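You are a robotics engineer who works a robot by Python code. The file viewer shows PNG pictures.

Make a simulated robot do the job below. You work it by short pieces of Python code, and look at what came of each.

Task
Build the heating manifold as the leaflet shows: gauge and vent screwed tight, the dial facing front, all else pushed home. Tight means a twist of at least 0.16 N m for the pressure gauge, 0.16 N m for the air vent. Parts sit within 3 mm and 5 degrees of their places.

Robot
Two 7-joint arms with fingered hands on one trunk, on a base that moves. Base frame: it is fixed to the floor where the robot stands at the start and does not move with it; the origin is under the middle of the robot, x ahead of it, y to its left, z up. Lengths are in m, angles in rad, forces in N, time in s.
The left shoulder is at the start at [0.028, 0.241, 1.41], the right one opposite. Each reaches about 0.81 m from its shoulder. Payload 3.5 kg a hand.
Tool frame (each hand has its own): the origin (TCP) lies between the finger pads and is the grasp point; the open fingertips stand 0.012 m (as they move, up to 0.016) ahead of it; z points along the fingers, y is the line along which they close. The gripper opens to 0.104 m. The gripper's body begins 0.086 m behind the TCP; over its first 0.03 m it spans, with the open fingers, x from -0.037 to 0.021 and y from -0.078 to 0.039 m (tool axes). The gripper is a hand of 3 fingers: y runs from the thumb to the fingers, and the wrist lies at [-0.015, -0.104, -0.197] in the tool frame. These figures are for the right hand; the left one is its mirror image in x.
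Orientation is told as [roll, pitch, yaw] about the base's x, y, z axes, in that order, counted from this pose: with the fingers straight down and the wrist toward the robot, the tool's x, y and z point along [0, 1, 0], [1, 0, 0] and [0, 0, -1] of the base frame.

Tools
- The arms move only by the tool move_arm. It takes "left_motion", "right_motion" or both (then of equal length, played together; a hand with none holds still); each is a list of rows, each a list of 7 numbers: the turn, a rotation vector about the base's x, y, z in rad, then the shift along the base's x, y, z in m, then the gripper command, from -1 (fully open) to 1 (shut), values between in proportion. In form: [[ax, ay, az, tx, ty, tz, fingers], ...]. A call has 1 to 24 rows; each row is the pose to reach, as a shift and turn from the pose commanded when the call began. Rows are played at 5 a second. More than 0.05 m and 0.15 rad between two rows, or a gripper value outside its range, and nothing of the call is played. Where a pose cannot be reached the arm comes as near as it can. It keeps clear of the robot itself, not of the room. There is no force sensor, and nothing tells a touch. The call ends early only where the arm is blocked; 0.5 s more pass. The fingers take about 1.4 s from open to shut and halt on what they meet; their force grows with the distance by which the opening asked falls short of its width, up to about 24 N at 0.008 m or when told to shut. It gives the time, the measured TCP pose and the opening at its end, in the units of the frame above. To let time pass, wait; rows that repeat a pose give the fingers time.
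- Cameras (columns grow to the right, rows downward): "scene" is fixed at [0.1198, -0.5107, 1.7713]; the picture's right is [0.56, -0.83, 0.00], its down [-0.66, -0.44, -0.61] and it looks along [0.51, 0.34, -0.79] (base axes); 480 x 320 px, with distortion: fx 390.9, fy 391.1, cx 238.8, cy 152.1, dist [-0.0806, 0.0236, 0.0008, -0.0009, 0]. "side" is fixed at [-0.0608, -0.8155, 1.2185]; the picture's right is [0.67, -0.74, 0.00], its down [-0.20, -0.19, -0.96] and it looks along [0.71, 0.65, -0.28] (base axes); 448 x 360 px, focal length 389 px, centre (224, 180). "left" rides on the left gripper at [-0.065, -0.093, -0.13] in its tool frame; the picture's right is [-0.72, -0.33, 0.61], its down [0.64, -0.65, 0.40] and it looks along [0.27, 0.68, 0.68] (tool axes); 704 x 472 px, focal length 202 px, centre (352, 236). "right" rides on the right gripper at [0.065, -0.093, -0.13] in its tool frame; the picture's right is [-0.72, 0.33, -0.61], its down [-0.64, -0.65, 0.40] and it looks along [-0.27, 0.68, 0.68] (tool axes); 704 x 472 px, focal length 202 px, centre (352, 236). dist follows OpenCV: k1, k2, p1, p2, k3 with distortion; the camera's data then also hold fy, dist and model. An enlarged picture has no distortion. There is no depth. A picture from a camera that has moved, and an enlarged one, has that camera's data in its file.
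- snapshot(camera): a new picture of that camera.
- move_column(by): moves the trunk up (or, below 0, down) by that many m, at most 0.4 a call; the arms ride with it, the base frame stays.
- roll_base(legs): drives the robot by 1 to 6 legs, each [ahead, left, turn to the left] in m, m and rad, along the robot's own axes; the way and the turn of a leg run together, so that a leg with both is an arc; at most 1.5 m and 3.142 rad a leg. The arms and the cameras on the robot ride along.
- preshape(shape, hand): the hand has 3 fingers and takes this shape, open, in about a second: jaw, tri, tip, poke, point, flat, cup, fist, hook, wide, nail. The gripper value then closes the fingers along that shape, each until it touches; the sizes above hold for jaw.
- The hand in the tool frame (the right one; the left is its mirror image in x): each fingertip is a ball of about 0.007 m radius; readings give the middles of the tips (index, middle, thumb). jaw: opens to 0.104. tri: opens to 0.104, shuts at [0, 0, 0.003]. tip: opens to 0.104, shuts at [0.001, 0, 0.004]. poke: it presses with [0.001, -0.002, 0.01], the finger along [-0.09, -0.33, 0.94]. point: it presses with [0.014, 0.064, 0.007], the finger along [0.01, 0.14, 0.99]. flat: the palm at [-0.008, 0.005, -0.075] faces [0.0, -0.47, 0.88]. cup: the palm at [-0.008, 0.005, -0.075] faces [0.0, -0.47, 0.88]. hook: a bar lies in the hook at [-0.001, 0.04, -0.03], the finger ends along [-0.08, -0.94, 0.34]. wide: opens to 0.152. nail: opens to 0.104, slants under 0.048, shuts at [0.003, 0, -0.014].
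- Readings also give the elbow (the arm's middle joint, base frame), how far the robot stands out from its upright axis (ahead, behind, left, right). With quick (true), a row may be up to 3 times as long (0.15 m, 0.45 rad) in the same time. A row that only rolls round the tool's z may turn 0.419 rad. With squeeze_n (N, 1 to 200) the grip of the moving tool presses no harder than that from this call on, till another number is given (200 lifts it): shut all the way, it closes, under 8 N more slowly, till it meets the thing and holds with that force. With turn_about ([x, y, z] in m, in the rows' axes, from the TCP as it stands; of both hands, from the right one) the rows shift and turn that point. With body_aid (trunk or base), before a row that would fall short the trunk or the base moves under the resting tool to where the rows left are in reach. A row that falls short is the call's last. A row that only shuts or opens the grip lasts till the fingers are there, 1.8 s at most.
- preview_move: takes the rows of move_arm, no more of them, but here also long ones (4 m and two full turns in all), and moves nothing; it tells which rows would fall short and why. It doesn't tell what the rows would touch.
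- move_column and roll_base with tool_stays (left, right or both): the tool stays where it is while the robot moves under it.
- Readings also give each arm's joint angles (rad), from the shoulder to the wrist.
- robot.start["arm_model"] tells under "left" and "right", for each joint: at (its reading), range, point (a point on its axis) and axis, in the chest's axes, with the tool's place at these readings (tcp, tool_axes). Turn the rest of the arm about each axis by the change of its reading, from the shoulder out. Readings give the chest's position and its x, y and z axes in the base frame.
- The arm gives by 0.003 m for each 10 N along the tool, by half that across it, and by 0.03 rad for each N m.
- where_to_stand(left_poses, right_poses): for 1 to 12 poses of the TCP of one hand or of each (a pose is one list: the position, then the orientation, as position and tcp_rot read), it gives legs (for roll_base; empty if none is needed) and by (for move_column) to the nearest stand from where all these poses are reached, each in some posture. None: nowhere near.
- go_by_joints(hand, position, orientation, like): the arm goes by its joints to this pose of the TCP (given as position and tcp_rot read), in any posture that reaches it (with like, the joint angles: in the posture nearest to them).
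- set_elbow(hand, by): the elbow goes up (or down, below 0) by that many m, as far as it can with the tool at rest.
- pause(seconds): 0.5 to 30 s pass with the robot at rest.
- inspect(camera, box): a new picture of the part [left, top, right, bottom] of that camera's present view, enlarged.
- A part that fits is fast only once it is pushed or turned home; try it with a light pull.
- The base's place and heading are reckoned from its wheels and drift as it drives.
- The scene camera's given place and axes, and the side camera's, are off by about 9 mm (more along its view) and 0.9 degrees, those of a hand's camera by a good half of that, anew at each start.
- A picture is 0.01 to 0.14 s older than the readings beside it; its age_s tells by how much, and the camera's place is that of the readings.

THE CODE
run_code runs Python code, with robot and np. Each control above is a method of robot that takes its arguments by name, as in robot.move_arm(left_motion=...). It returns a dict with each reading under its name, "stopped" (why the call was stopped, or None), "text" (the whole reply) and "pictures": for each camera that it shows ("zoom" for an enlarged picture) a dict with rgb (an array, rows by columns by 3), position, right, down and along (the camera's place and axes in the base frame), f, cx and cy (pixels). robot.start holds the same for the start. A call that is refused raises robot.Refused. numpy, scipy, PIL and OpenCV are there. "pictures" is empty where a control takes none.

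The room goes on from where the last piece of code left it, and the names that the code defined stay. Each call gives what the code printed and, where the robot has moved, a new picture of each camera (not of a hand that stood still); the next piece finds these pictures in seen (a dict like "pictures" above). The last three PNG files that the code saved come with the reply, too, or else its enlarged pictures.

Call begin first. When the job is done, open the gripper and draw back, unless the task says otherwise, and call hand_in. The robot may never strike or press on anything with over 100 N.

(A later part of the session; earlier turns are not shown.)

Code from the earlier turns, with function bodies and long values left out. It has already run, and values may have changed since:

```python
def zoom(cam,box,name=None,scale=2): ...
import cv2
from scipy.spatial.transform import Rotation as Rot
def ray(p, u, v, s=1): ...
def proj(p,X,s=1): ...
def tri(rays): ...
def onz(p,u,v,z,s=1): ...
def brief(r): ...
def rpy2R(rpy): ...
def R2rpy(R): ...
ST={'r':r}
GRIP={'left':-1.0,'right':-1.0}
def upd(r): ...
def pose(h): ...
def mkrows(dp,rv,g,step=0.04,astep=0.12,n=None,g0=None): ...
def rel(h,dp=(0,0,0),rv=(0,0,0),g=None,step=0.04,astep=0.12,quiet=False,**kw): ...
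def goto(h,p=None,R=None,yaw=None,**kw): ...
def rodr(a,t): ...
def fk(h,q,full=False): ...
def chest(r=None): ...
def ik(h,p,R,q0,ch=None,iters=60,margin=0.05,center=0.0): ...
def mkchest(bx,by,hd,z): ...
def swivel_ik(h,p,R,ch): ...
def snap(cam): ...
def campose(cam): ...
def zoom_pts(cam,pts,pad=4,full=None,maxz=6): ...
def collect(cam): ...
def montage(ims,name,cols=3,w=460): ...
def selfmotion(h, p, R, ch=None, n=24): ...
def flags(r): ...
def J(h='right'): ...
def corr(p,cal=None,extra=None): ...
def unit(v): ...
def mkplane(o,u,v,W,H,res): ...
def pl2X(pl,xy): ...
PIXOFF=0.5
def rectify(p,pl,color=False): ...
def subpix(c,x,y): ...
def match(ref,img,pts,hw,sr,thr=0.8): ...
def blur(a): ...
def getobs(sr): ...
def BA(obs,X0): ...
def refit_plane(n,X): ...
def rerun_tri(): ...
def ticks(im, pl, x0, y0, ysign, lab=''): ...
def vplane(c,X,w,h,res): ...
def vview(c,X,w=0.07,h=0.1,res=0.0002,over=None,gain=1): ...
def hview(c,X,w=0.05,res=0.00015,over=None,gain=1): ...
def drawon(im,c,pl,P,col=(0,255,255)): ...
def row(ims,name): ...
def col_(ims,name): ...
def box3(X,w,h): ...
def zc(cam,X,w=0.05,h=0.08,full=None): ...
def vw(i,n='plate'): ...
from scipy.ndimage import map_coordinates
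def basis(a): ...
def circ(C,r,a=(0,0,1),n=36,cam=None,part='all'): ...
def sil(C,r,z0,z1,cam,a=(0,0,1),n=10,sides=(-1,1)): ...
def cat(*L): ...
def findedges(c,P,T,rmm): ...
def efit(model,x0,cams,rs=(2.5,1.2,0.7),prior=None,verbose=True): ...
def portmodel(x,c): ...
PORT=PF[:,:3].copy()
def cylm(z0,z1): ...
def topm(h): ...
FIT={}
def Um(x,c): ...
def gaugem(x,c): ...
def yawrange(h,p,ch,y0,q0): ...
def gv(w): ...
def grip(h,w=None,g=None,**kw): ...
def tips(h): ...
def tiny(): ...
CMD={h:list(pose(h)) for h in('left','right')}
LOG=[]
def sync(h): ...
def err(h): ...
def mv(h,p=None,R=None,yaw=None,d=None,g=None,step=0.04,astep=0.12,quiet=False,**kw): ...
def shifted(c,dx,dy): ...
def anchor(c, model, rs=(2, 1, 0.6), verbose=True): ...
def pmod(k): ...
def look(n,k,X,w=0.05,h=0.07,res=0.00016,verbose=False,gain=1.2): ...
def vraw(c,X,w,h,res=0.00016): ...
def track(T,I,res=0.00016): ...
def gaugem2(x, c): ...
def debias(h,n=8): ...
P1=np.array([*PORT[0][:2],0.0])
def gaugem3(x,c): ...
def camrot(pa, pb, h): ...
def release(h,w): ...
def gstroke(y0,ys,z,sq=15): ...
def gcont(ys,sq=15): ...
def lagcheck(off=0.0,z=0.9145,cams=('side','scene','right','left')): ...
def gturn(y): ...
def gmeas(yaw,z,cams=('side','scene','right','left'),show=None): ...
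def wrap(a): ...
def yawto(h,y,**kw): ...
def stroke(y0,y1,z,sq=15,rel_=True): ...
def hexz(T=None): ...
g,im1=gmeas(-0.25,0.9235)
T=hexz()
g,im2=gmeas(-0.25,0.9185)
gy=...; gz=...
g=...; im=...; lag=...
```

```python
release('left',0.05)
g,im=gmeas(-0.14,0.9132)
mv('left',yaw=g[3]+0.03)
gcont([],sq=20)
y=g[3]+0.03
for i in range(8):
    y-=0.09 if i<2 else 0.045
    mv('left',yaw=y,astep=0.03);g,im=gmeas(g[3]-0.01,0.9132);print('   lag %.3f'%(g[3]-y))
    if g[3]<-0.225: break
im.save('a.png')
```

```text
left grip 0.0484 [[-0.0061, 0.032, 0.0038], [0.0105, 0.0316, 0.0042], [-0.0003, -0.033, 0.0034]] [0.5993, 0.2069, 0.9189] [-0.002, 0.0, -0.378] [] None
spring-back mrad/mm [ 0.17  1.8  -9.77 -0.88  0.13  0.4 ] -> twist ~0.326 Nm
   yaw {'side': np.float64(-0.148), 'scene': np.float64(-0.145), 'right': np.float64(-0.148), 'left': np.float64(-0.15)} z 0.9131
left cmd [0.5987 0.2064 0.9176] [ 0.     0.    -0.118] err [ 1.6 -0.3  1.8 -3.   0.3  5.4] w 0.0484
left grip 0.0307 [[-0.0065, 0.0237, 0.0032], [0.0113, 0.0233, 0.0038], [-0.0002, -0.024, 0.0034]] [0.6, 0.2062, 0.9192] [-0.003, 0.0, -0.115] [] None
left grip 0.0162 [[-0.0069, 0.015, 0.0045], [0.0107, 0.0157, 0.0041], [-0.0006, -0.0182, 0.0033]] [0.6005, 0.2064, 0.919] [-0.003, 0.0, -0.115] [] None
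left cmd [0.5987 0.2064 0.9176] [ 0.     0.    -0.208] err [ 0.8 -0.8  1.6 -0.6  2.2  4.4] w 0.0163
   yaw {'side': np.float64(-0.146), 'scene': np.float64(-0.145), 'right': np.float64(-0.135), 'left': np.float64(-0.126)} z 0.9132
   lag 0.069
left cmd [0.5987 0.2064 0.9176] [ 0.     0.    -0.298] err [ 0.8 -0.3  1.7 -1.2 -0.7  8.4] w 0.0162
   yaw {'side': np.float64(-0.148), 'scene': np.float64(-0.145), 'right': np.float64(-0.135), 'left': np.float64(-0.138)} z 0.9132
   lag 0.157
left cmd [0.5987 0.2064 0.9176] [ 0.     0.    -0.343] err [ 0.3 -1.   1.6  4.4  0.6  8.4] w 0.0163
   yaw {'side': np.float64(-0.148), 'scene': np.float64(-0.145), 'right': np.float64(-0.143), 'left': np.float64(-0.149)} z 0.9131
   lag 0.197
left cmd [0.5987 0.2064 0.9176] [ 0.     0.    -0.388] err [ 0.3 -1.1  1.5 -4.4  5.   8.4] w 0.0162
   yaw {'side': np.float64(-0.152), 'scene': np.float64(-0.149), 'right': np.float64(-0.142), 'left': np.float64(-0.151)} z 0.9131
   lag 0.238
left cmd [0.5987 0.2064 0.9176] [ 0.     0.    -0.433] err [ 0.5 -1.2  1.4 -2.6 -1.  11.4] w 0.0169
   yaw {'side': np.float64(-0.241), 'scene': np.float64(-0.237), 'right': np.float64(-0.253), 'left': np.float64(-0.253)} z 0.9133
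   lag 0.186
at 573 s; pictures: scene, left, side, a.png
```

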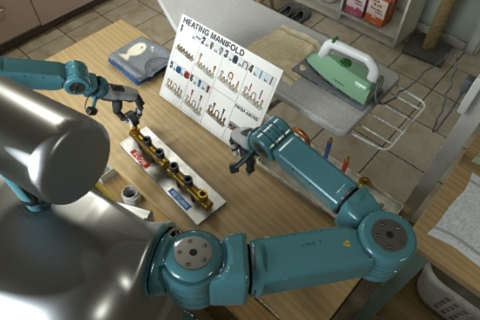

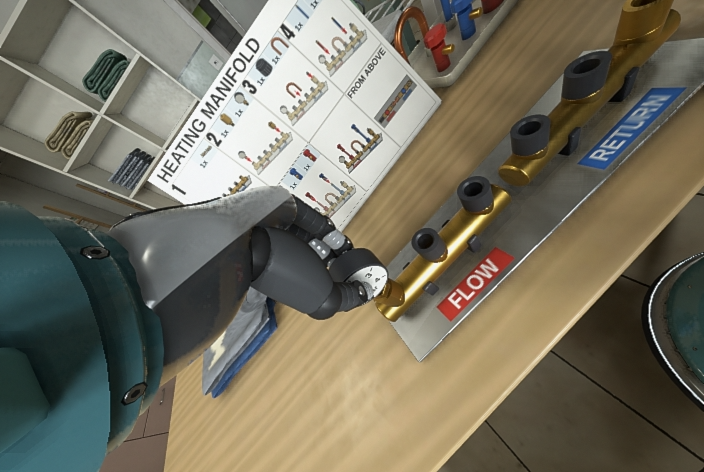

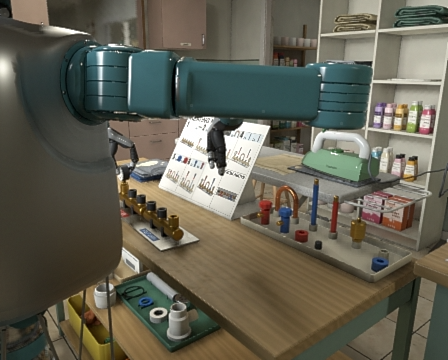

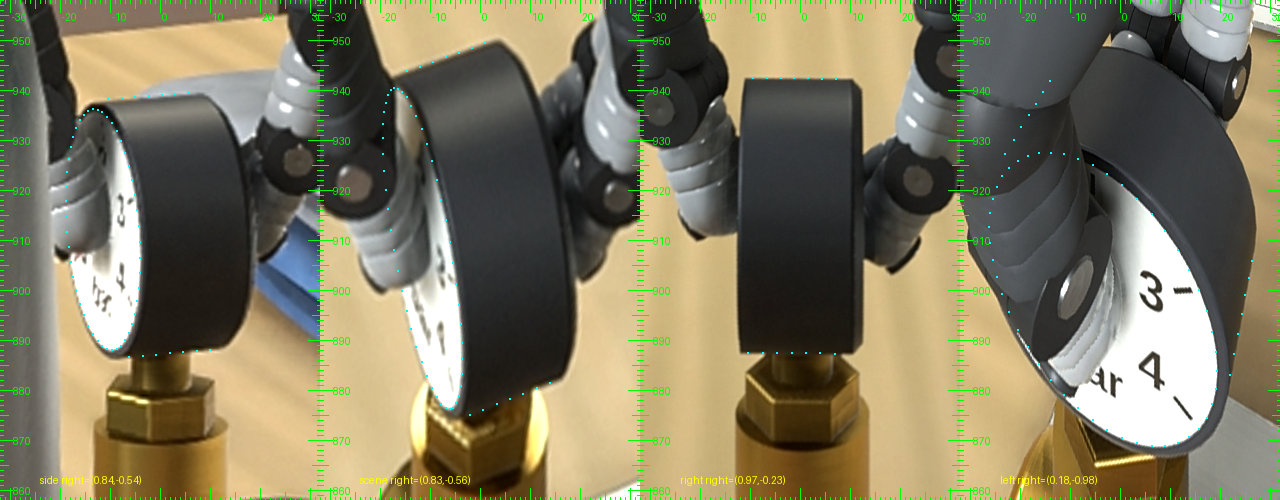

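```python
release('left',0.05)
mv('left',P1+[0,0,0.98],step=0.015)
mv('left',[0.52,0.33,1.0],yaw=-0.5)
g,im=gmeas(-0.24,0.9132,show='a.png')
for k in (0,3,5): anchor(zc('side',PORT[k],0.04,0.05),pmod(k));anchor(zc('scene',PORT[k],0.04,0.05),pmod(k))
```

```text
left grip 0.0492 [[-0.0062, 0.0327, 0.004], [0.0114, 0.0316, 0.0047], [-0.0002, -0.0326, 0.0024]] [0.5985, 0.2043, 0.9191] [-0.001, 0.001, -0.431] [] None
spring-back mrad/mm [ 0.64  1.24 -8.64 -0.82  0.78  0.15] -> twist ~0.288 Nm
left cmd [0.5987 0.2064 0.98  ] [ 0.     0.    -0.433] err [ 0.1  0.1  0.  -0.5  1.3  2.4] w 0.0493
left cmd [0.52 0.33 1.  ] [ 0.   0.  -0.5] err [ 1.5 -1.2  0.4 -0.7  7.2  5. ] w 0.0493
   yaw {'side': np.float64(-0.255), 'scene': np.float64(-0.255), 'right': np.float64(-0.27), 'left': np.float64(-0.255)} z 0.9131
side anchor mm [-0.26 -0.18]
scene anchor mm [-0.26 -0.09]
side anchor mm [0.01 0.03]
scene anchor mm [-0.19 -0.06]
side anchor mm [0.03 0.04]
scene anchor mm [-0.06 -0.06]
at 579 s; pictures: scene, left, side, a.png
```

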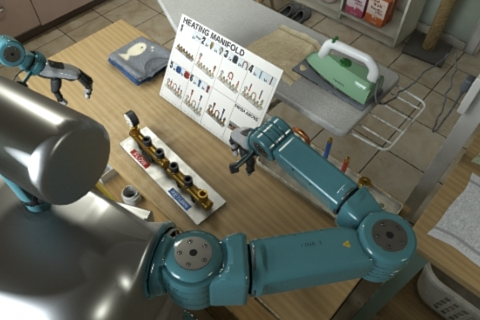

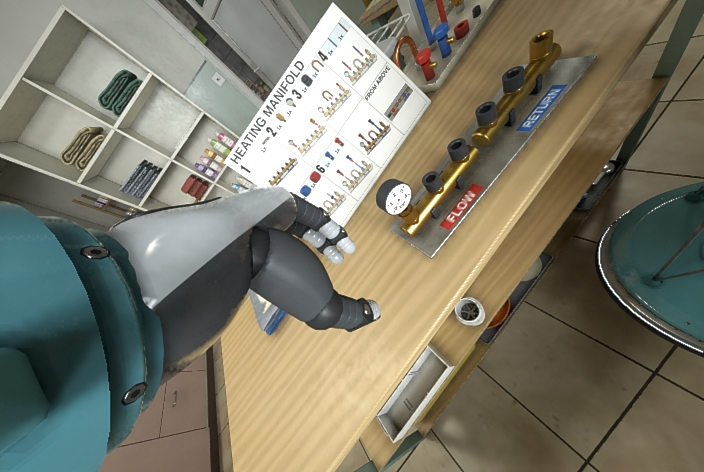

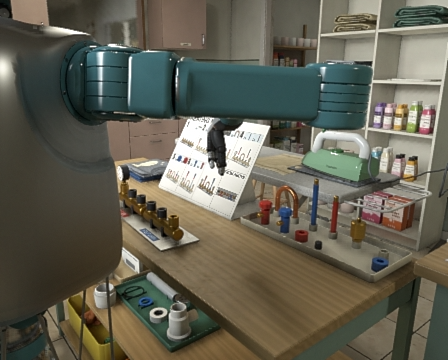

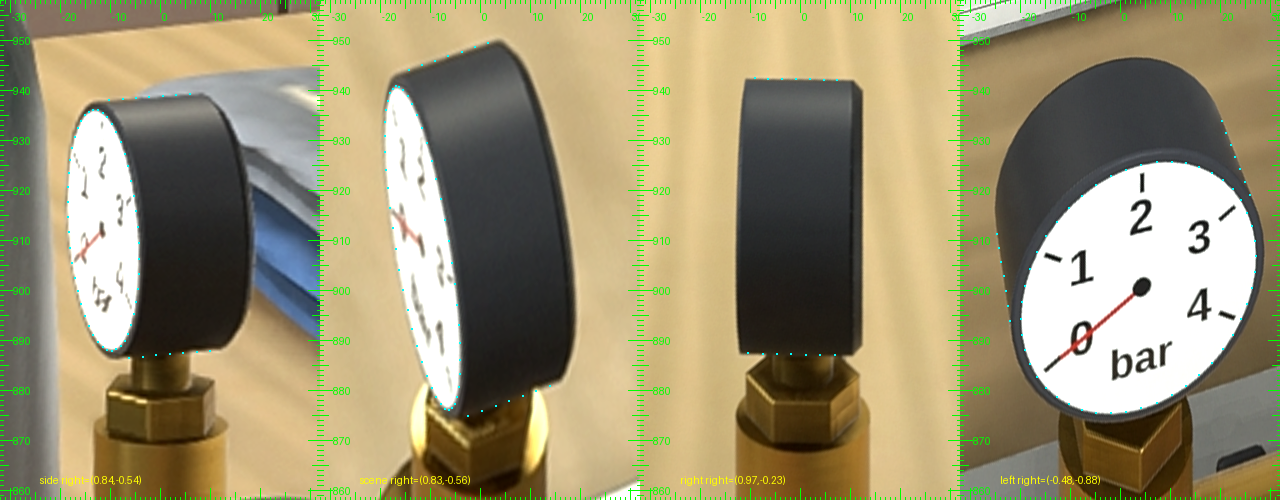

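```python
debias('right',4)
V=np.array([*FIT['vent'][:2],0.0])
mv('right',[0.74,-0.42,1.02],yaw=0.0,g=gv(0.06));J()
mv('right',V+[0,0,0.96],yaw=-0.16,step=0.025)
mv('right',V+[0,0,0.90],step=0.02)
cs=[zc(n,V+[0,0,0.85],0.05,0.09) for n in('right','side')]
f=efit(cylm(0.835,0.863),[*V[:2],0.0175],cs,prior=[.003,.003,.0003])
row([vview(c,V+[0,0,0.86],0.10,0.12,0.00025,over=np.vstack([cylm(0.835,0.863)(f,c)[0],tips('right')]),gain=1.4) for c in cs],'a.png')
```

```text
right bias [-0.2  0.5 -0.7  5.2 -2.2  0. ]
right cmd [ 0.74 -0.42  1.02] [0. 0. 0.] err [ 1.2 -1.2  1.4  3.  -2.  -1. ] w 0.0574
[1.524, 1.456, -1.333, 1.864, 1.127, -1.157, 0.791] [0.4074, -0.5939, 1.201] [0.1691, -0.1075, 1.2074]
right cmd [ 0.8111 -0.4714  0.96  ] [ 0.    0.   -0.16] err [-0.4 -0.6 -1.8  5.6 -2.9  1. ] w 0.0574
right cmd [ 0.8111 -0.4714  0.9   ] [ 0.    0.   -0.16] err [ 0.5 -1.1 -0.7  5.6 -2.9  3. ] w 0.0574
fit [ 0.8113 -0.4712  0.0179] n 55 / 56 med mm 0.08 inl 0.80
at 584 s; pictures: scene, right, side, a.png
```

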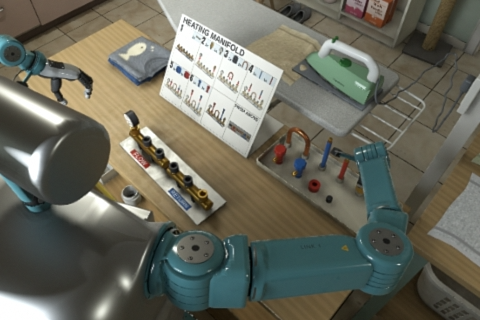

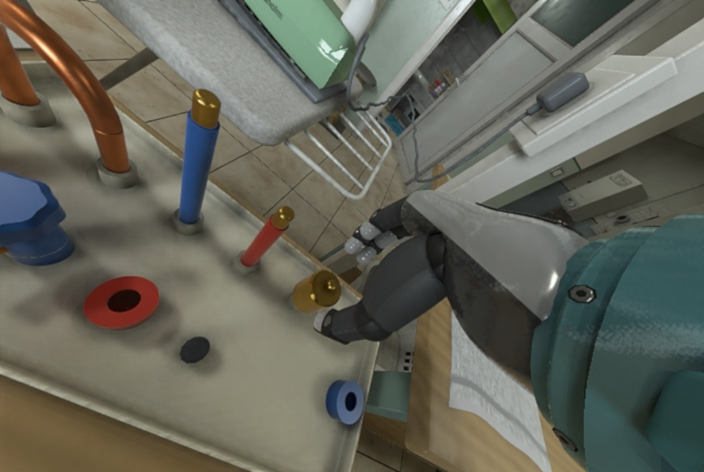

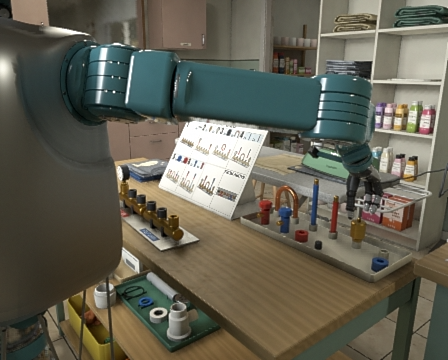

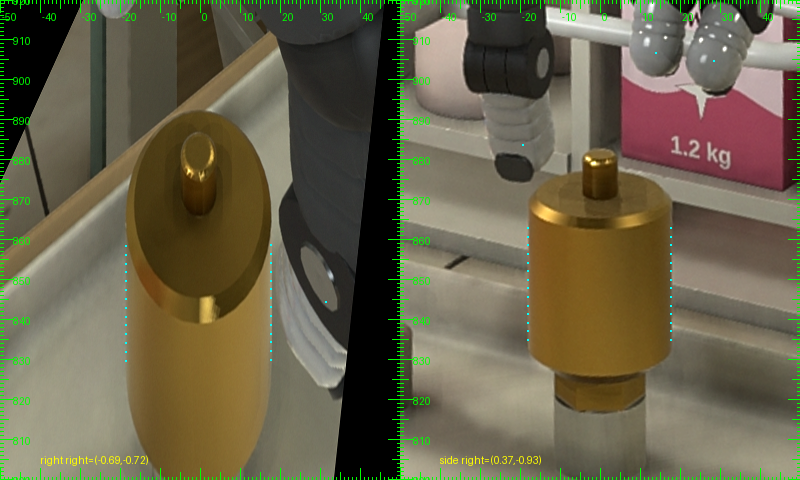

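```python
mv('right',[0.8114,-0.4697,0.854],step=0.012)
grip('right',0.045,squeeze_n=15);grip('right',g=1.0,squeeze_n=15)
mv('right',d=[0,0,0.016],step=0.004)
mv('right',d=[0,0,0.04],step=0.01);print(ST['r']['right_fingertips'])
def axm(segs):
    # x: point (x,y,z) and tilts about x,y ; segs: (r,z0,z1) along the axis from that point
    def m(x,c):
        a=Rot.from_rotvec([x[3],x[4],0]).apply([0,0,1.]);return cat(*[sil(x[:3],r_,z0,z1,c,a,n=max(4,int((z1-z0)/0.002))) for r_,z0,z1 in segs])
    return m
VENT=axm([(0.018,0.027,0.058),(0.0072,0.003,0.012)])
X=V+[0,0,0.90]
cs=[zc(n,X,0.05,0.09) for n in('right','side')]
f=efit(VENT,[*V[:2],0.8615,0,0],cs,prior=[.003,.003,1e-5,.1,.1])
row([vview(c,X,0.08,0.11,0.0002,over=VENT(f,c)[0],gain=1.4) for c in cs],'a.png')
```

```text
right cmd [ 0.8114 -0.4697  0.854 ] [ 0.    0.   -0.16] err [ 2.7 -0.6 -1.3  5.3 -4.9  1. ] w 0.0574
right grip 0.0435 [[0.0066, 0.0286, 0.0052], [-0.0106, 0.0288, 0.0037], [0.0, -0.0296, 0.0027]] [0.814, -0.4703, 0.8529] [0.006, -0.004, -0.159] [] None
right grip 0.0295 [[0.0059, 0.0192, 0.0037], [-0.0108, 0.0188, 0.0037], [-0.0003, -0.027, 0.0029]] [0.8141, -0.4704, 0.8529] [0.006, -0.004, -0.159] [] None
right cmd [ 0.8114 -0.4697  0.87  ] [ 0.    0.   -0.16] err [ 0.2 -0.7 -0.6  3.3 -4.6  1. ] w 0.0272
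right cmd [ 0.8114 -0.4697  0.91  ] [ 0.    0.   -0.16] err [-0.2 -0.6 -0.5  5.3 -4.9  1. ] w 0.0272
[[0.0059, 0.0192, 0.0037], [-0.0105, 0.0188, 0.0032], [-0.0003, -0.0247, 0.0032]]
fit [ 0.812  -0.4712  0.8615 -0.018   0.0089] n 44 / 76 med mm 0.08 inl 0.86
at 590 s; pictures: scene, right, side, a.png
```

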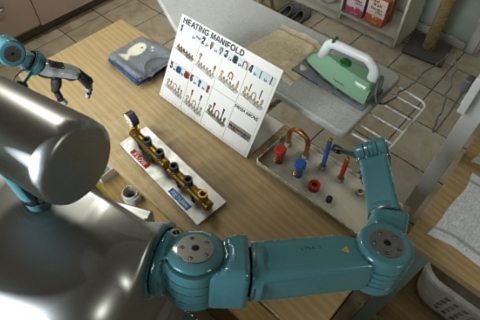

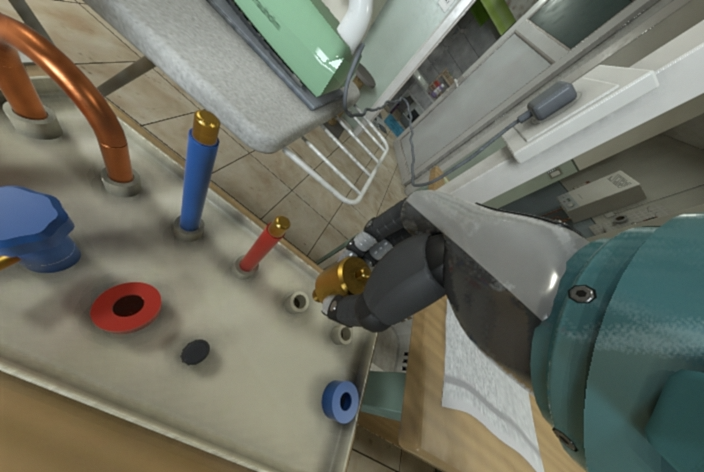

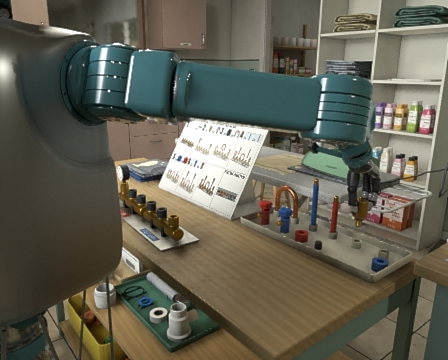

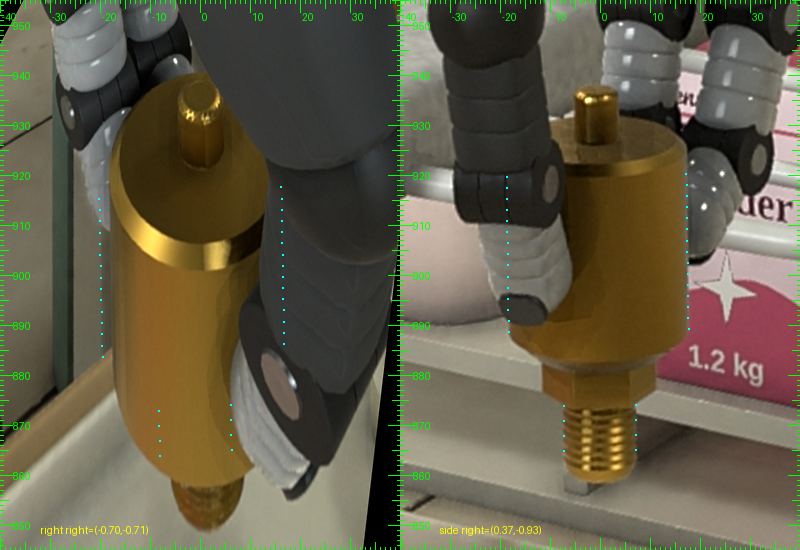

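```python
P6=np.array([*PORT[5][:2],0.0])
mv('right',d=[0,0,0.11],step=0.025)
mv('right',[0.62,-0.25,1.01],yaw=0.6);J()
mv('right',P6+[0,0,0.96],yaw=1.2,step=0.03);J()
mv('right',P6+[0,0,0.928],step=0.01);J()
for a in (1.5,-1.7):
    print(robot.preview_move(right_motion=[[0,0,a*i/14,0,0,-0.018,1] for i in range(15)])['text'])
X=PORT[5]+[0,0,0.03]
cs=[anchor(zc(n,X,0.05,0.11),pmod(5)) for n in ['left','side','right','scene']]
row([vview(c,X,0.06,0.11,0.00018,over=pmod(5)(c)[0],gain=1.3) for c in cs],'a.png')
```

```text
right cmd [ 0.8114 -0.4697  1.02  ] [ 0.    0.   -0.16] err [ 1.8 -1.6 -1.   5.3 -4.9  1. ] w 0.0272
right cmd [ 0.62 -0.25  1.01] [0.  0.  0.6] err [ 1.4  1.7  0.7 -2.2 -3.9 -3. ] w 0.0268
[1.454, 1.344, -1.314, 2.325, 1.11, -1.133, 0.764] [0.4342, -0.5776, 1.1913] [0.1649, -0.1083, 1.2104]
right cmd [ 0.5254 -0.1156  0.96  ] [0.  0.  1.2] err [ 2.  -0.6  0.6  1.3  0.6  3. ] w 0.0266
[1.384, 0.974, -1.422, 2.365, 1.045, -1.047, 0.555] [0.5043, -0.4984, 1.1479] [0.1682, -0.1092, 1.2072]
right cmd [ 0.5254 -0.1156  0.928 ] [0.  0.  1.2] err [0.6 0.4 0.2 4.2 2.6 1. ] w 0.0266
[1.3, 0.97, -1.459, 2.335, 0.941, -0.993, 0.553] [0.499, -0.497, 1.1307] [0.1683, -0.1089, 1.2071]
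every row is in reach
right fingertips at the last pose, as now bent (base frame): [[0.507, -0.115, 0.907], [0.513, -0.098, 0.907], [0.548, -0.127, 0.908]]
every row is in reach
right fingertips at the last pose, as now bent (base frame): [[0.545, -0.119, 0.907], [0.537, -0.135, 0.907], [0.504, -0.104, 0.908]]
left anchor mm [ 0.57 -0.05]
side anchor mm [0.05 0.02]
right anchor mm [-0.86 -0.88]
scene anchor mm [ 0.07 -0.01]
at 596 s; pictures: scene, right, side, a.png
```

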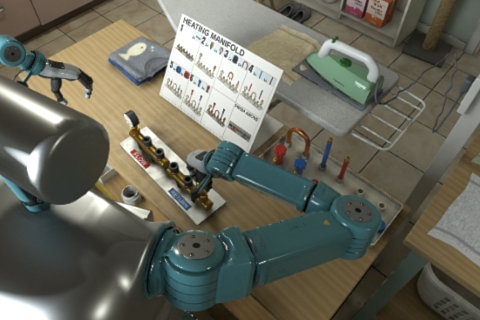

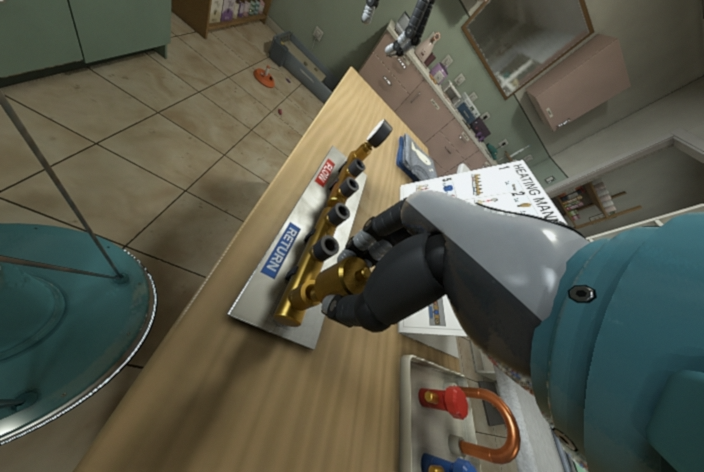

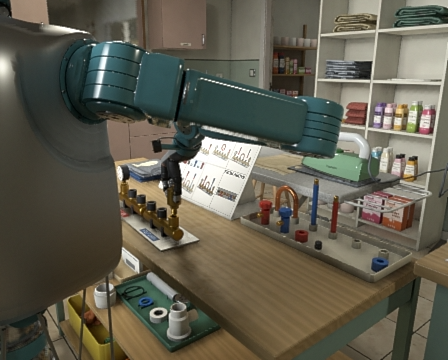

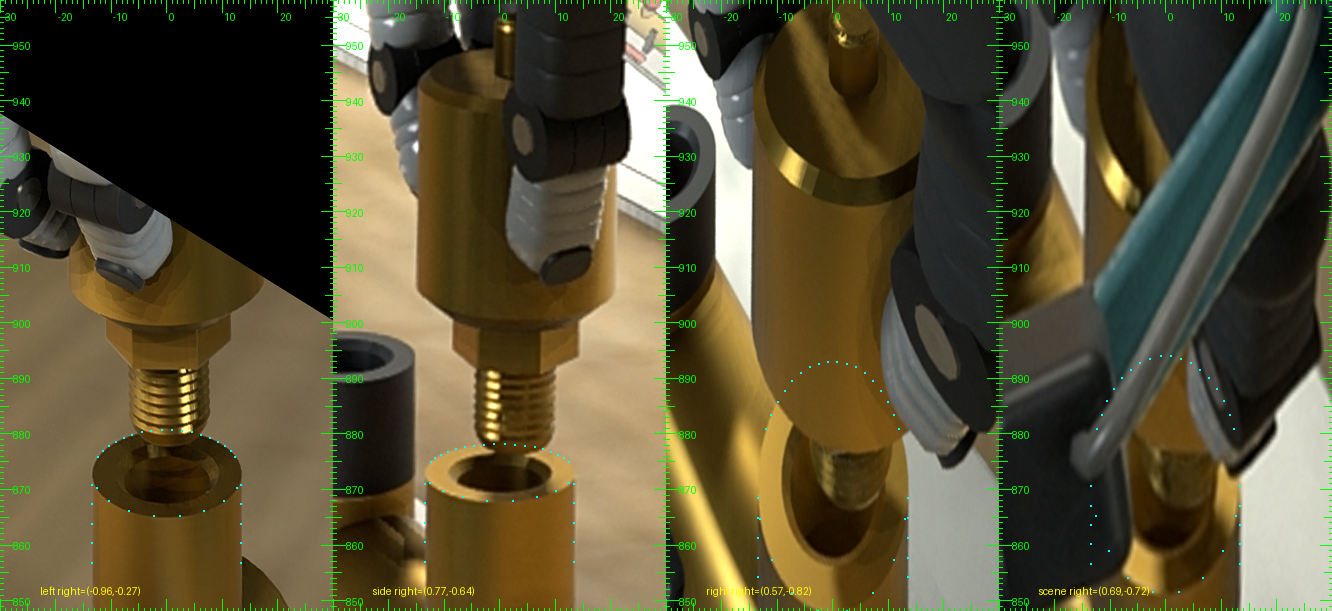

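```python
mv('right',d=[-0.0005,0.0035,-0.003],step=0.002)
def lookrow(k,X,cams,w=0.05,h=0.06,res=0.00018,name=None,gain=1.3):
    cs=[anchor(zc(n,X,w*0.7,h),pmod(k),verbose=False) for n in cams]
    return cs,row([vview(c,X,w,h,res,gain=gain) for c in cs],name)
cs,im=lookrow(5,PORT[5]+[0,0,0.012],['left','side','right'],name='a.png')
TH=axm([(0.0072,0.005,0.012)])
f=efit(TH,[*PORT[5][:2],0.876,0,0],cs[:2],prior=[.003,.003,1e-5,1e-4,1e-4]);print((f[:2]-PORT[5][:2])*1000)
```

```text
right cmd [ 0.5249 -0.1121  0.925 ] [0.  0.  1.2] err [ 1.  -1.1 -0.3  4.2  2.6  1. ] w 0.0266
fit [ 0.525  -0.1158  0.876   0.      0.    ] n 16 / 16 med mm 0.09 inl 0.81
[-0.3381 -0.2593]
at 597 s; pictures: scene, right, side, a.png
```

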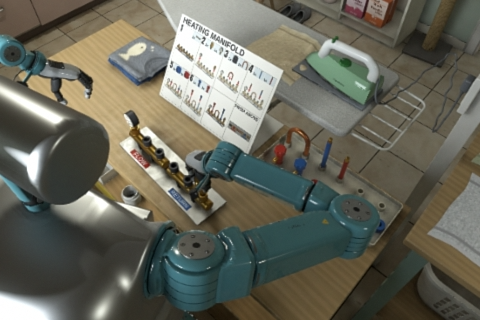

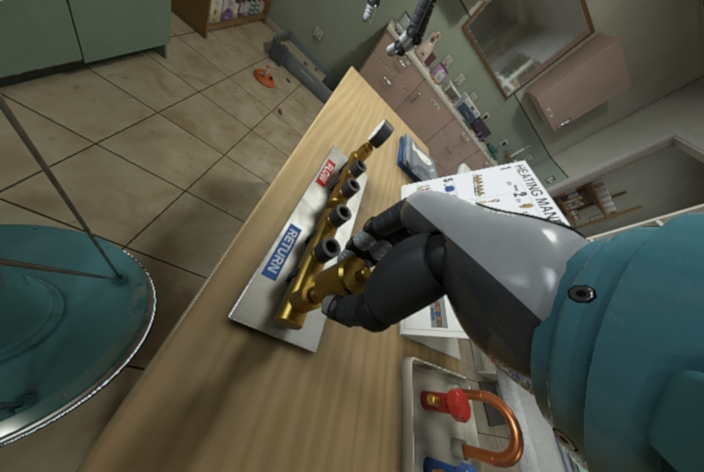

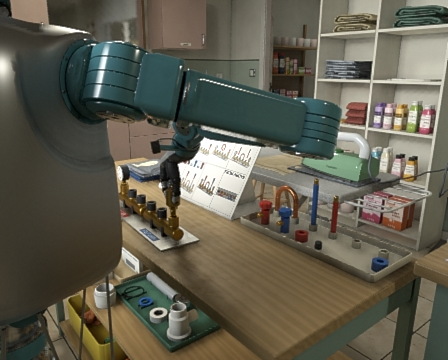

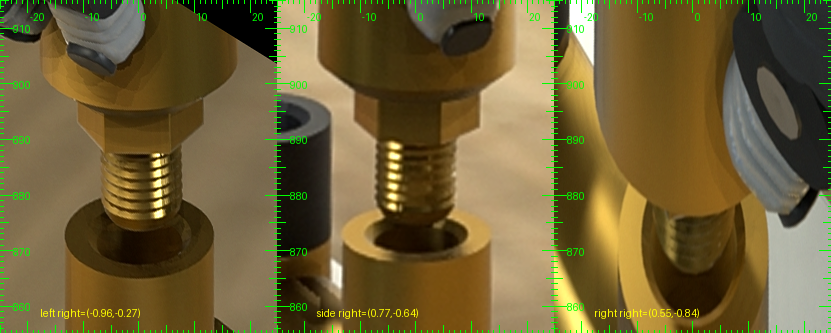

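```python
def tmpl(k,zc_,w=0.028,h=0.014,cam='side'):
    c=anchor(zc(cam,np.r_[PORT[k][:2],(zc_+0.86)/2],0.04,abs(zc_-0.86)+0.04),pmod(k),verbose=False)
    return dict(T=vraw(c,np.r_[PORT[k][:2],zc_],w,h),k=k,z=zc_,w=w,h=h,cam=cam,z0=CMD['right'][0][2])
def follow(t,exp=None):
    k=t['k'];dz=(CMD['right'][0][2]-t['z0']) if exp is None else exp
    c=anchor(zc(t['cam'],np.r_[PORT[k][:2],(t['z']+0.86)/2],0.04,abs(t['z']-0.86)+0.04),pmod(k),verbose=False)
    r_=track(t['T'],vraw(c,np.r_[PORT[k][:2],t['z']+dz],t['w']+0.008,t['h']+0.016));r_[1]+=dz*1000
    print('   hand dz %.1f  part dx %.1f dz %.1f  q %.2f'%((CMD['right'][0][2]-t['z0'])*1000,*r_),err('right').round(1));return r_
t=tmpl(5,0.896)
mv('right',d=[0.0003,0.0002,-0.005],step=0.001,quiet=True);follow(t)
for i in range(7):
    mv('right',d=[0,0,-0.0015],step=0.0008,quiet=True);r_=follow(t)
    if r_[1]-(CMD['right'][0][2]-t['z0'])*1000>0.9: break
cs,im=lookrow(5,PORT[5]+[0,0,0.012],['left','side'],name='a.png')
```

```text
hand dz -5.0  part dx -0.9 dz -4.8  q 0.99 [ 0.5 -0.2  0.   4.2  2.6  1. ]
   hand dz -6.5  part dx -0.5 dz -6.4  q 0.99 [ 0.5 -0.9  0.2  2.4  3.4  1. ]
   hand dz -8.0  part dx -0.1 dz -8.0  q 0.99 [ 0.  -1.3  0.2  4.2  2.6  1. ]
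   hand dz -9.5  part dx -0.0 dz -9.5  q 0.99 [ 0.3 -0.7  0.8  4.2  2.6  1. ]
   hand dz -11.0  part dx -0.1 dz -11.0  q 0.99 [-0.5 -0.7  0.1  4.2  2.6  1. ]
   hand dz -12.5  part dx -0.3 dz -12.8  q 0.98 [ 0.7  0.3 -0.7  2.4  3.4  1. ]
   hand dz -14.0  part dx -0.1 dz -14.5  q 0.98 [ 0.8 -0.6 -1.4  4.2  2.6  1. ]
   hand dz -15.5  part dx -0.2 dz -14.5  q 0.98 [ 0.8 -0.6 -0.1  3.5  0.8  1. ]
at 603 s; pictures: scene, right, side, a.png
```

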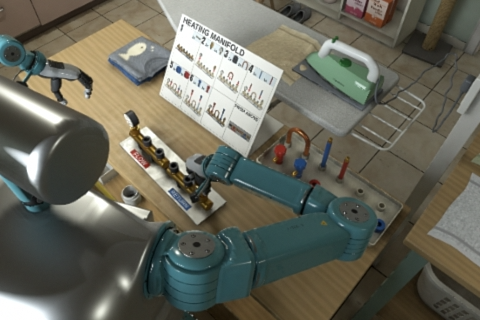

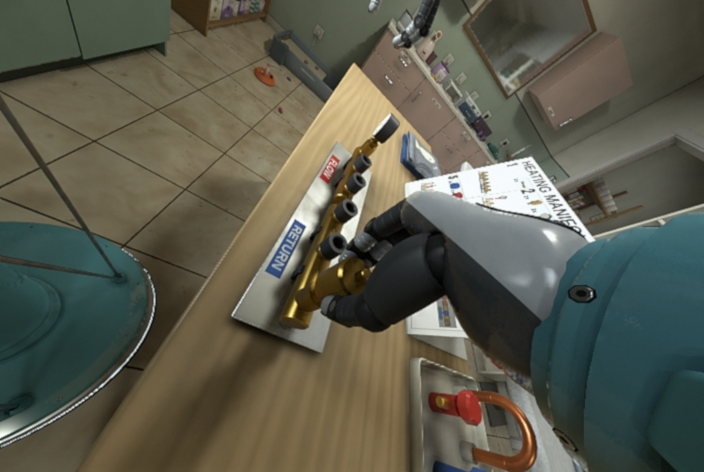

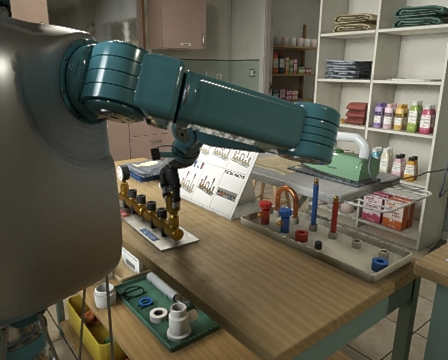

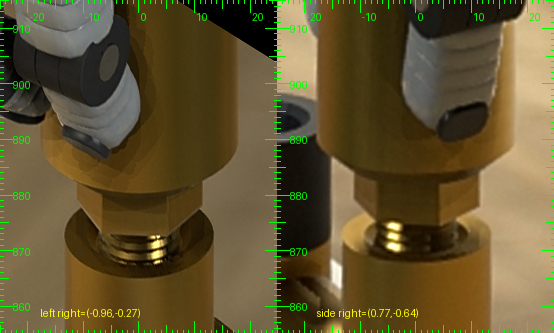

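```python
def path(h,poses,g=None,**kw):
    if g is not None: GRIP[h]=g
    for j in range(0,len(poses),24):
        p0,Rc=CMD[h];ch=poses[j:j+24]
        rows=[[*map(float,Rot.from_matrix(R@Rc.T).as_rotvec()),*map(float,p-p0),GRIP[h]] for p,R in ch]
        r=upd(robot.move_arm(**{h+'_motion':rows},**kw));CMD[h]=[np.array(ch[-1][0]),ch[-1][1]];e=err(h);LOG.append((h,CMD[h][0],R2rpy(CMD[h][1]),e))
        if flags(r) or r['stopped'] or np.linalg.norm(e[:3])>6 or np.linalg.norm(e[3:])>40:
            print(flags(r),r['stopped'],e);sync(h);raise RuntimeError('short')
    return r
OV=np.array([-0.00085,-0.003,0]);BV=np.array([-0.0004,0.0005,0])
def vpose(y,z): R=rpy2R([0,0,y]);return P6+BV+[0,0,z]-R@OV,R
def varc(y1,dz=0,astep=0.08):
    y0=R2rpy(CMD['right'][1])[2];z0=CMD['right'][0][2];n=int(np.ceil(abs(y1-y0)/astep))
    return path('right',[vpose(y0+(y1-y0)*i/n,z0+dz*i/n) for i in range(1,n+1)])
def gq(h,w,**kw):
    GRIP[h]=gv(w);return upd(robot.move_arm(**{h+'_motion':[[0,0,0,0,0,0,GRIP[h]]]},**kw))
def ventz():
    X=PORT[5]+[0,0,0.03];c=anchor(zc('side',X,0.04,0.10),pmod(5),verbose=False)
    m=lambda x,c: cat(circ(x[:3],0.018,cam=c,part='near'),sil(x[:3],0.018,0.002,0.012,c,n=4))
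    f=efit(m,[*PORT[5][:2],ventz.z],[c],prior=[.0002,.0002,.003],rs=(1.5,1,0.6),verbose=False);ventz.z=f[2]
    return f[2],vview(c,PORT[5]+[0,0,0.012],0.044,0.044,0.00018,gain=1.5,over=m(f,c)[0])
ventz.z=0.8885
z,im=ventz();ims=[im];print(z);TOT=0
varc(-0.4,-0.0003);TOT+=1.6;z,im=ventz();ims.append(im);print(z,err('right').round(1));J()
def vstroke(y0,y1,sq=15):
    global TOT
    gq('right',0.056);zz=ventz.z+0.0215
    varc(y0,zz-CMD['right'][0][2],astep=0.12)
    gq('right',0.044,squeeze_n=sq);gq('right',0.0,squeeze_n=sq)
    if y1!=y0: varc(y1,-0.00181*(y0-y1)/(2*np.pi));TOT+=y0-y1
    z,im=ventz();print('turned %.2f z %.4f'%(TOT,z),err('right').round(1),ST['r']['right_fingertips']);return im
ims.append(vstroke(2.3,-0.4));J()
row(ims,'a.png')
```

```text
0.8894911681720225
0.8901310193650087 [ 2.3 -0.3  1.4  1.1 -2.6 -2. ]
[1.464, 0.408, -1.74, 2.211, 0.853, -2.018, 2.468] [0.5539, -0.3362, 1.1362] [0.1673, -0.1074, 1.2111]
turned 4.30 z 0.8894 [ 1.6 -0.8  0.6  3.7 -1.6  4. ] [[0.0067, 0.0167, 0.0045], [-0.011, 0.0168, 0.004], [0.0005, -0.0264, 0.0029]]
[1.616, 0.379, -1.873, 2.222, 0.958, -1.904, 2.566] [0.5583, -0.3273, 1.1779] [0.167, -0.1086, 1.2092]
at 625 s; pictures: scene, right, side, a.png
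```

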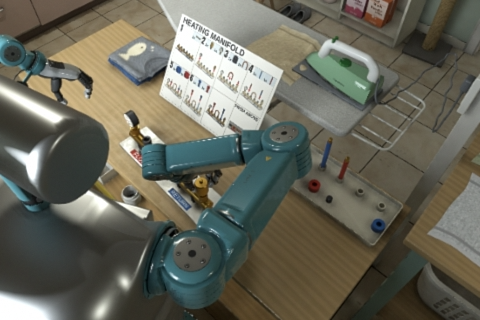

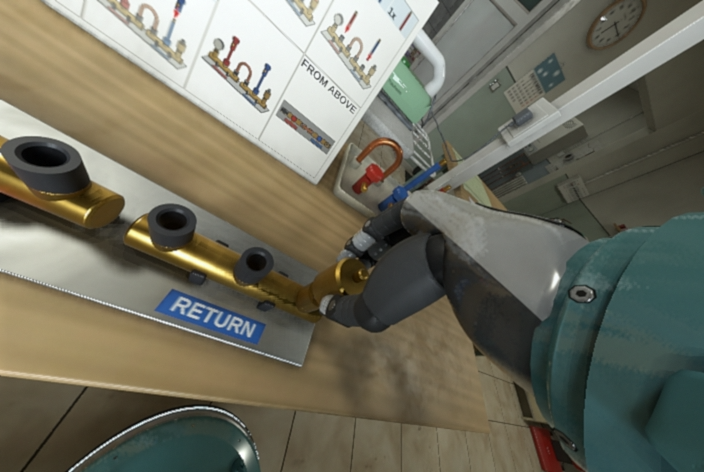

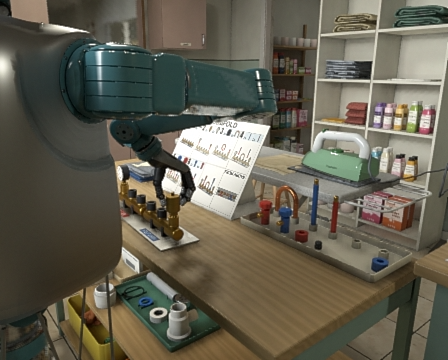

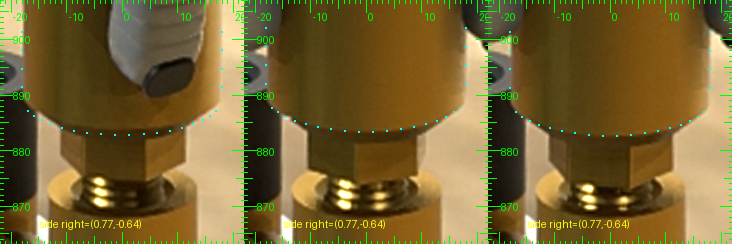

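```python
ims=[]
for i in range(4):
    ventz.z-=0.0003
    ims.append(vstroke(2.45,-0.1))
J();row(ims,'a.png')
```

```text
turned 6.85 z 0.8886 [ 1.1  0.2 -0.9  4.7 -3.5 -2. ] [[0.0053, 0.018, 0.0036], [-0.0108, 0.0168, 0.004], [0.0001, -0.0258, 0.0035]]
turned 9.40 z 0.8879 [ 0.6 -0.8  0.7  4.2  1.6  1. ] [[0.0059, 0.0183, 0.0034], [-0.0107, 0.0172, 0.0044], [-0.0005, -0.0268, 0.0031]]
turned 11.95 z 0.8872 [ 1.8  0.2  0.5  3.  -0.3 -2. ] [[0.006, 0.0181, 0.004], [-0.0112, 0.0167, 0.0041], [0.0, -0.0262, 0.0028]]
turned 14.50 z 0.8866 [ 0.6  0.   0.5  1.5 -5.2  3. ] [[0.0058, 0.0179, 0.0036], [-0.011, 0.0179, 0.0044], [0.0006, -0.0258, 0.0028]]
[1.442, 0.51, -1.747, 2.313, 0.675, -1.894, 2.168] [0.5478, -0.3681, 1.1322] [0.1669, -0.1082, 1.2101]
at 691 s; pictures: scene, right, side, a.png
```

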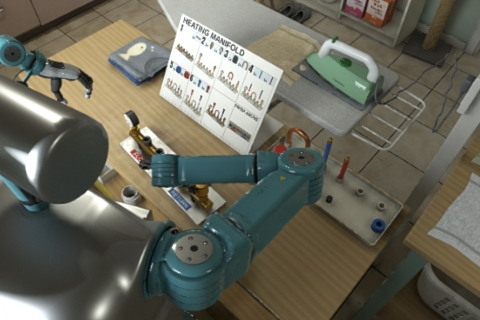

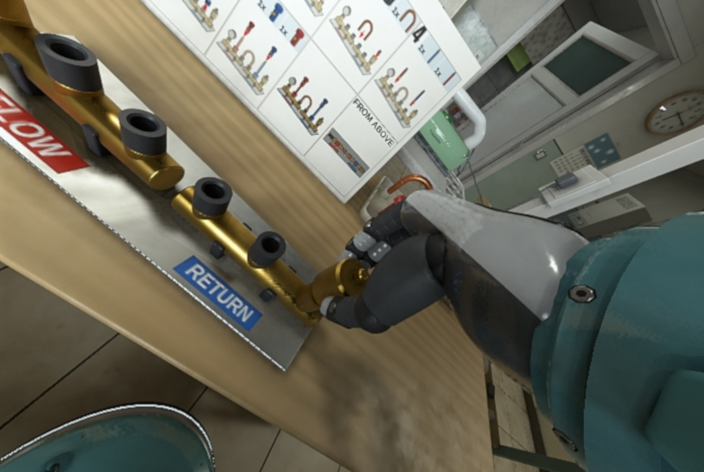

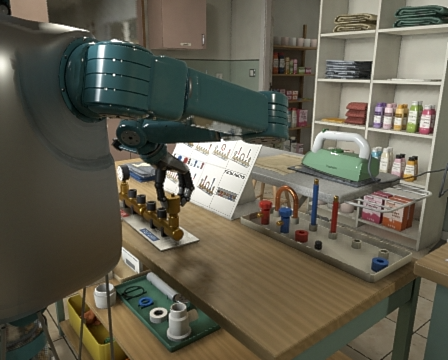

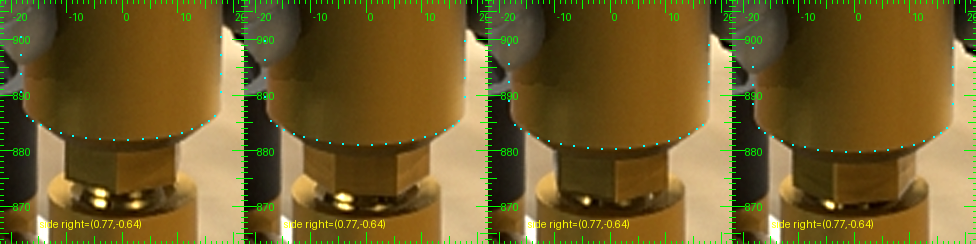

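```python
def hexang(k,zb,cams=('side','left'),R=0.0115):
    ph=np.arange(0,np.pi/3,0.004);sc=np.zeros(len(ph))
    for n in cams:
        c=anchor(zc(n,PORT[k]+[0,0,0.005],0.035,0.04),pmod(k),verbose=False)
        S=cv2.GaussianBlur(np.sqrt(c['rgb'].astype(np.float32)*255),(0,0),0.8);d=c['position']-PORT[k];a0=np.arctan2(d[1],d[0]);u=np.array([-np.sin(a0),np.cos(a0),0])
        zz=np.linspace(zb+0.001,zb+0.005,6)
        for j in range(6):
            an=ph+j*np.pi/3;vis=np.clip((np.cos(an-a0)+0.3)*3,0,1)
            P=np.stack([PORT[k][0]+R*np.cos(an)[:,None]+0*zz,PORT[k][1]+R*np.sin(an)[:,None]+0*zz,0*an[:,None]+zz],-1)
            def smp(P):
                uv=proj(c,P)-PIXOFF;return np.stack([map_coordinates(S[...,q],[uv[...,1],uv[...,0]],order=1) for q in range(3)],-1).mean(1)
            gr=np.linalg.norm(smp(P+u*0.0004)-smp(P-u*0.0004),axis=1)
            sc+=np.sqrt(gr)*vis*(1.0)*np.clip(abs(np.cos(an-a0))+0.3,0,1)
    return ph[sc.argmax()]
def w60(a): return (a+np.pi/6)%(np.pi/3)-np.pi/6
ventz.z-=0.0003
im=vstroke(2.45,-0.1);ims=[im]
im=vstroke(2.45,2.45);h0=hexang(5,ventz.z-0.012);y=2.45;lag=0;print(h0)
for i in range(8):
    y-=0.3;varc(y,-0.00008,astep=0.05);TOT+=0.3;h=hexang(5,ventz.z-0.012);lag+=w60(h-h0+0.3);h0=h;z,im=ventz();ims.append(im)
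    print('yaw %.2f tot %.2f lag %.3f z %.4f'%(y,TOT,lag,z),err('right').round(1),ST['r']['right_fingertips'])
    if lag>0.2: break
row(ims[-5:],'a.png')
```

```text
turned 17.05 z 0.8857 [ 1.5 -0.1  1.6  2.9 -1.3  0. ] [[0.0058, 0.0184, 0.004], [-0.0114, 0.0171, 0.0037], [-0.0003, -0.0262, 0.003]]
turned 17.05 z 0.8857 [ 0.1 -0.7 -0.2  7.7  1.4 -5. ] [[0.0056, 0.0178, 0.0042], [-0.0111, 0.0173, 0.0044], [0.0006, -0.0265, 0.0024]]
0.10400000000000001
yaw 2.15 tot 17.35 lag 0.033 z 0.8856 [ 0.2 -0.9 -0.7  0.8  0.5 -2. ] [[0.0056, 0.0178, 0.0042], [-0.0107, 0.0176, 0.0029], [0.0006, -0.0265, 0.0024]]
yaw 1.85 tot 17.65 lag 0.021 z 0.8854 [ 0.4  0.3 -0.5 -2.3  4.5  2. ] [[0.0056, 0.0178, 0.0042], [-0.0107, 0.0176, 0.0029], [0.0006, -0.0265, 0.0024]]
yaw 1.55 tot 17.95 lag 0.057 z 0.8854 [-0.1 -0.  -0.6  6.9 -3.2 -2. ] [[0.0056, 0.0178, 0.0042], [-0.0102, 0.0179, 0.0042], [-0.0002, -0.0263, 0.0036]]
yaw 1.25 tot 18.25 lag 0.034 z 0.8852 [ 0.7 -0.9 -0.7  6.3  3.2  2. ] [[0.0056, 0.0178, 0.0042], [-0.0102, 0.0179, 0.0042], [-0.0002, -0.0263, 0.0036]]
yaw 0.95 tot 18.55 lag 0.082 z 0.8853 [ 0.5 -0.6  0.8  2.4 -1.7 -1. ] [[0.0056, 0.0178, 0.0042], [-0.0102, 0.0179, 0.0042], [-0.0002, -0.0263, 0.0036]]
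yaw 0.65 tot 18.85 lag 0.134 z 0.8851 [ 0.3 -0.   0.4  6.6  1.3  3. ] [[0.0056, 0.0178, 0.0042], [-0.0125, 0.0179, 0.0037], [-0.0015, -0.0259, 0.0036]]
yaw 0.35 tot 19.15 lag 0.274 z 0.8851 [ 0.6 -0.5  0.8  4.8 -1.4  8. ] [[0.007, 0.0169, 0.0041], [-0.0113, 0.018, 0.0048], [-0.0015, -0.0259, 0.0036]]
at 728 s; pictures: scene, right, side, a.png
```

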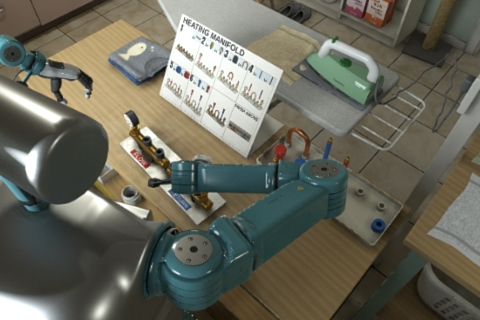

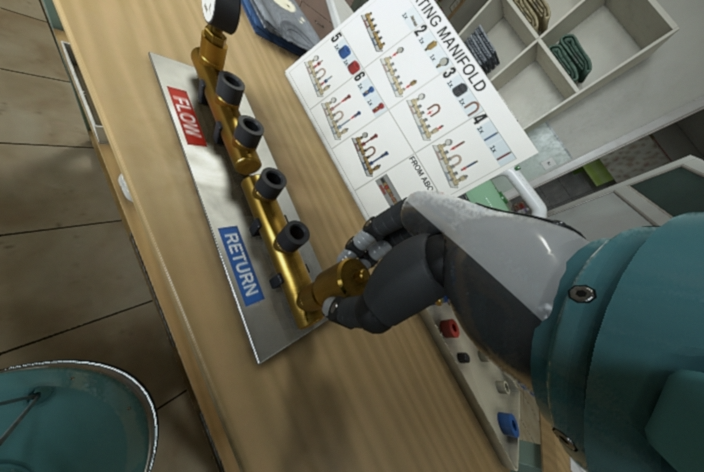

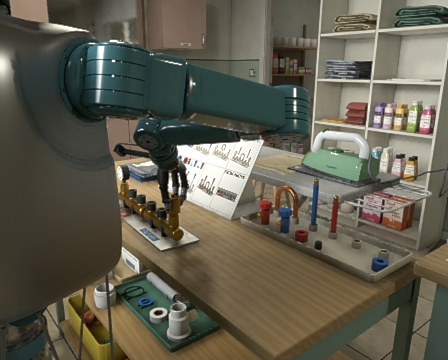

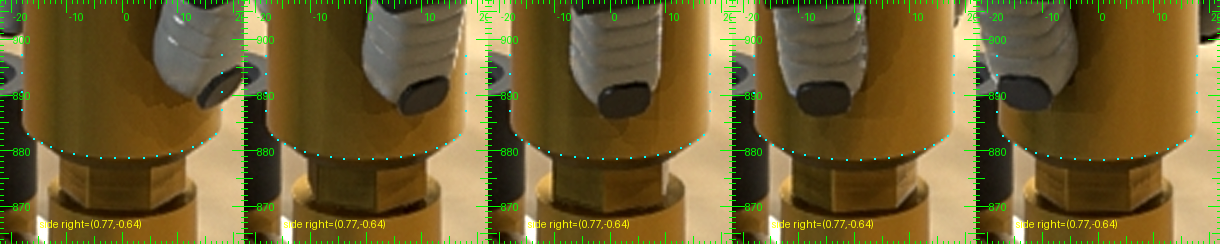

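```python
release('right',0.056);hA=hexang(5,0.8731);print(h0,hA)
vstroke(1.2,1.2,sq=20);h0=hexang(5,0.8731);y=1.2;adv=0
for i in range(6):
    y-=0.08;varc(y,0,astep=0.03);h=hexang(5,0.8731);adv-=w60(h-h0);h0=h
    print('yaw %.2f adv %.3f lag %.3f'%(y,adv,1.2-y-adv),err('right').round(1),ST['r']['right_fingertips'])
    if adv>0.15 or 1.2-y-adv>0.3: break
release('right',0.056);print(hexang(5,0.8731))
z,im=ventz();im.save('a.png');print(z)
```

```text
right grip 0.0544 [[0.0062, 0.0333, 0.0039], [-0.011, 0.0353, 0.0035], [-0.0004, -0.0356, 0.0031]] [0.5277, -0.115, 0.9066] [0.001, -0.004, 0.349] [] None
spring-back mrad/mm [-0.1  -0.12 -7.85  0.46  0.21 -0.94] -> twist ~0.262 Nm
0.372 0.368
turned 19.15 z 0.8851 [ 1.4 -0.  -0.7  1.3 -4.8 -2. ] [[0.0064, 0.0183, 0.0047], [-0.0112, 0.0173, 0.0043], [-0.0006, -0.0273, 0.0031]]
yaw 1.12 adv 0.000 lag 0.080 [-0.5  0.6 -0.5  3.1 -0.4  6. ] [[0.0059, 0.0173, 0.004], [-0.0112, 0.0173, 0.0043], [-0.0023, -0.0254, 0.0027]]
yaw 1.04 adv 0.020 lag 0.140 [-0.8  0.9 -0.4  5.1  2.8 13. ] [[0.0059, 0.0173, 0.004], [-0.0112, 0.0173, 0.0043], [-0.0033, -0.026, 0.002]]
yaw 0.96 adv 0.108 lag 0.132 [-0.6  0.8 -0.3  3.9 -1.5  9. ] [[0.0059, 0.0173, 0.004], [-0.0112, 0.0173, 0.0043], [-0.0033, -0.026, 0.002]]
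yaw 0.88 adv 0.156 lag 0.164 [ 0.1 -0.1  0.3  9.5 -2.6 12. ] [[0.007, 0.0168, 0.0044], [-0.0111, 0.0175, 0.0041], [-0.0033, -0.026, 0.002]]
right grip 0.0557 [[0.0058, 0.0354, 0.0045], [-0.0119, 0.0356, 0.0045], [0.0006, -0.0358, 0.0032]] [0.527, -0.1129, 0.9067] [0.003, -0.008, 0.878] [] None
spring-back mrad/mm [ -0.18   0.16 -10.6   -0.52   0.66   0.16] -> twist ~0.353 Nm
0.20800000000000002
0.8850107287244661
at 742 s; pictures: scene, right, side, a.png
```

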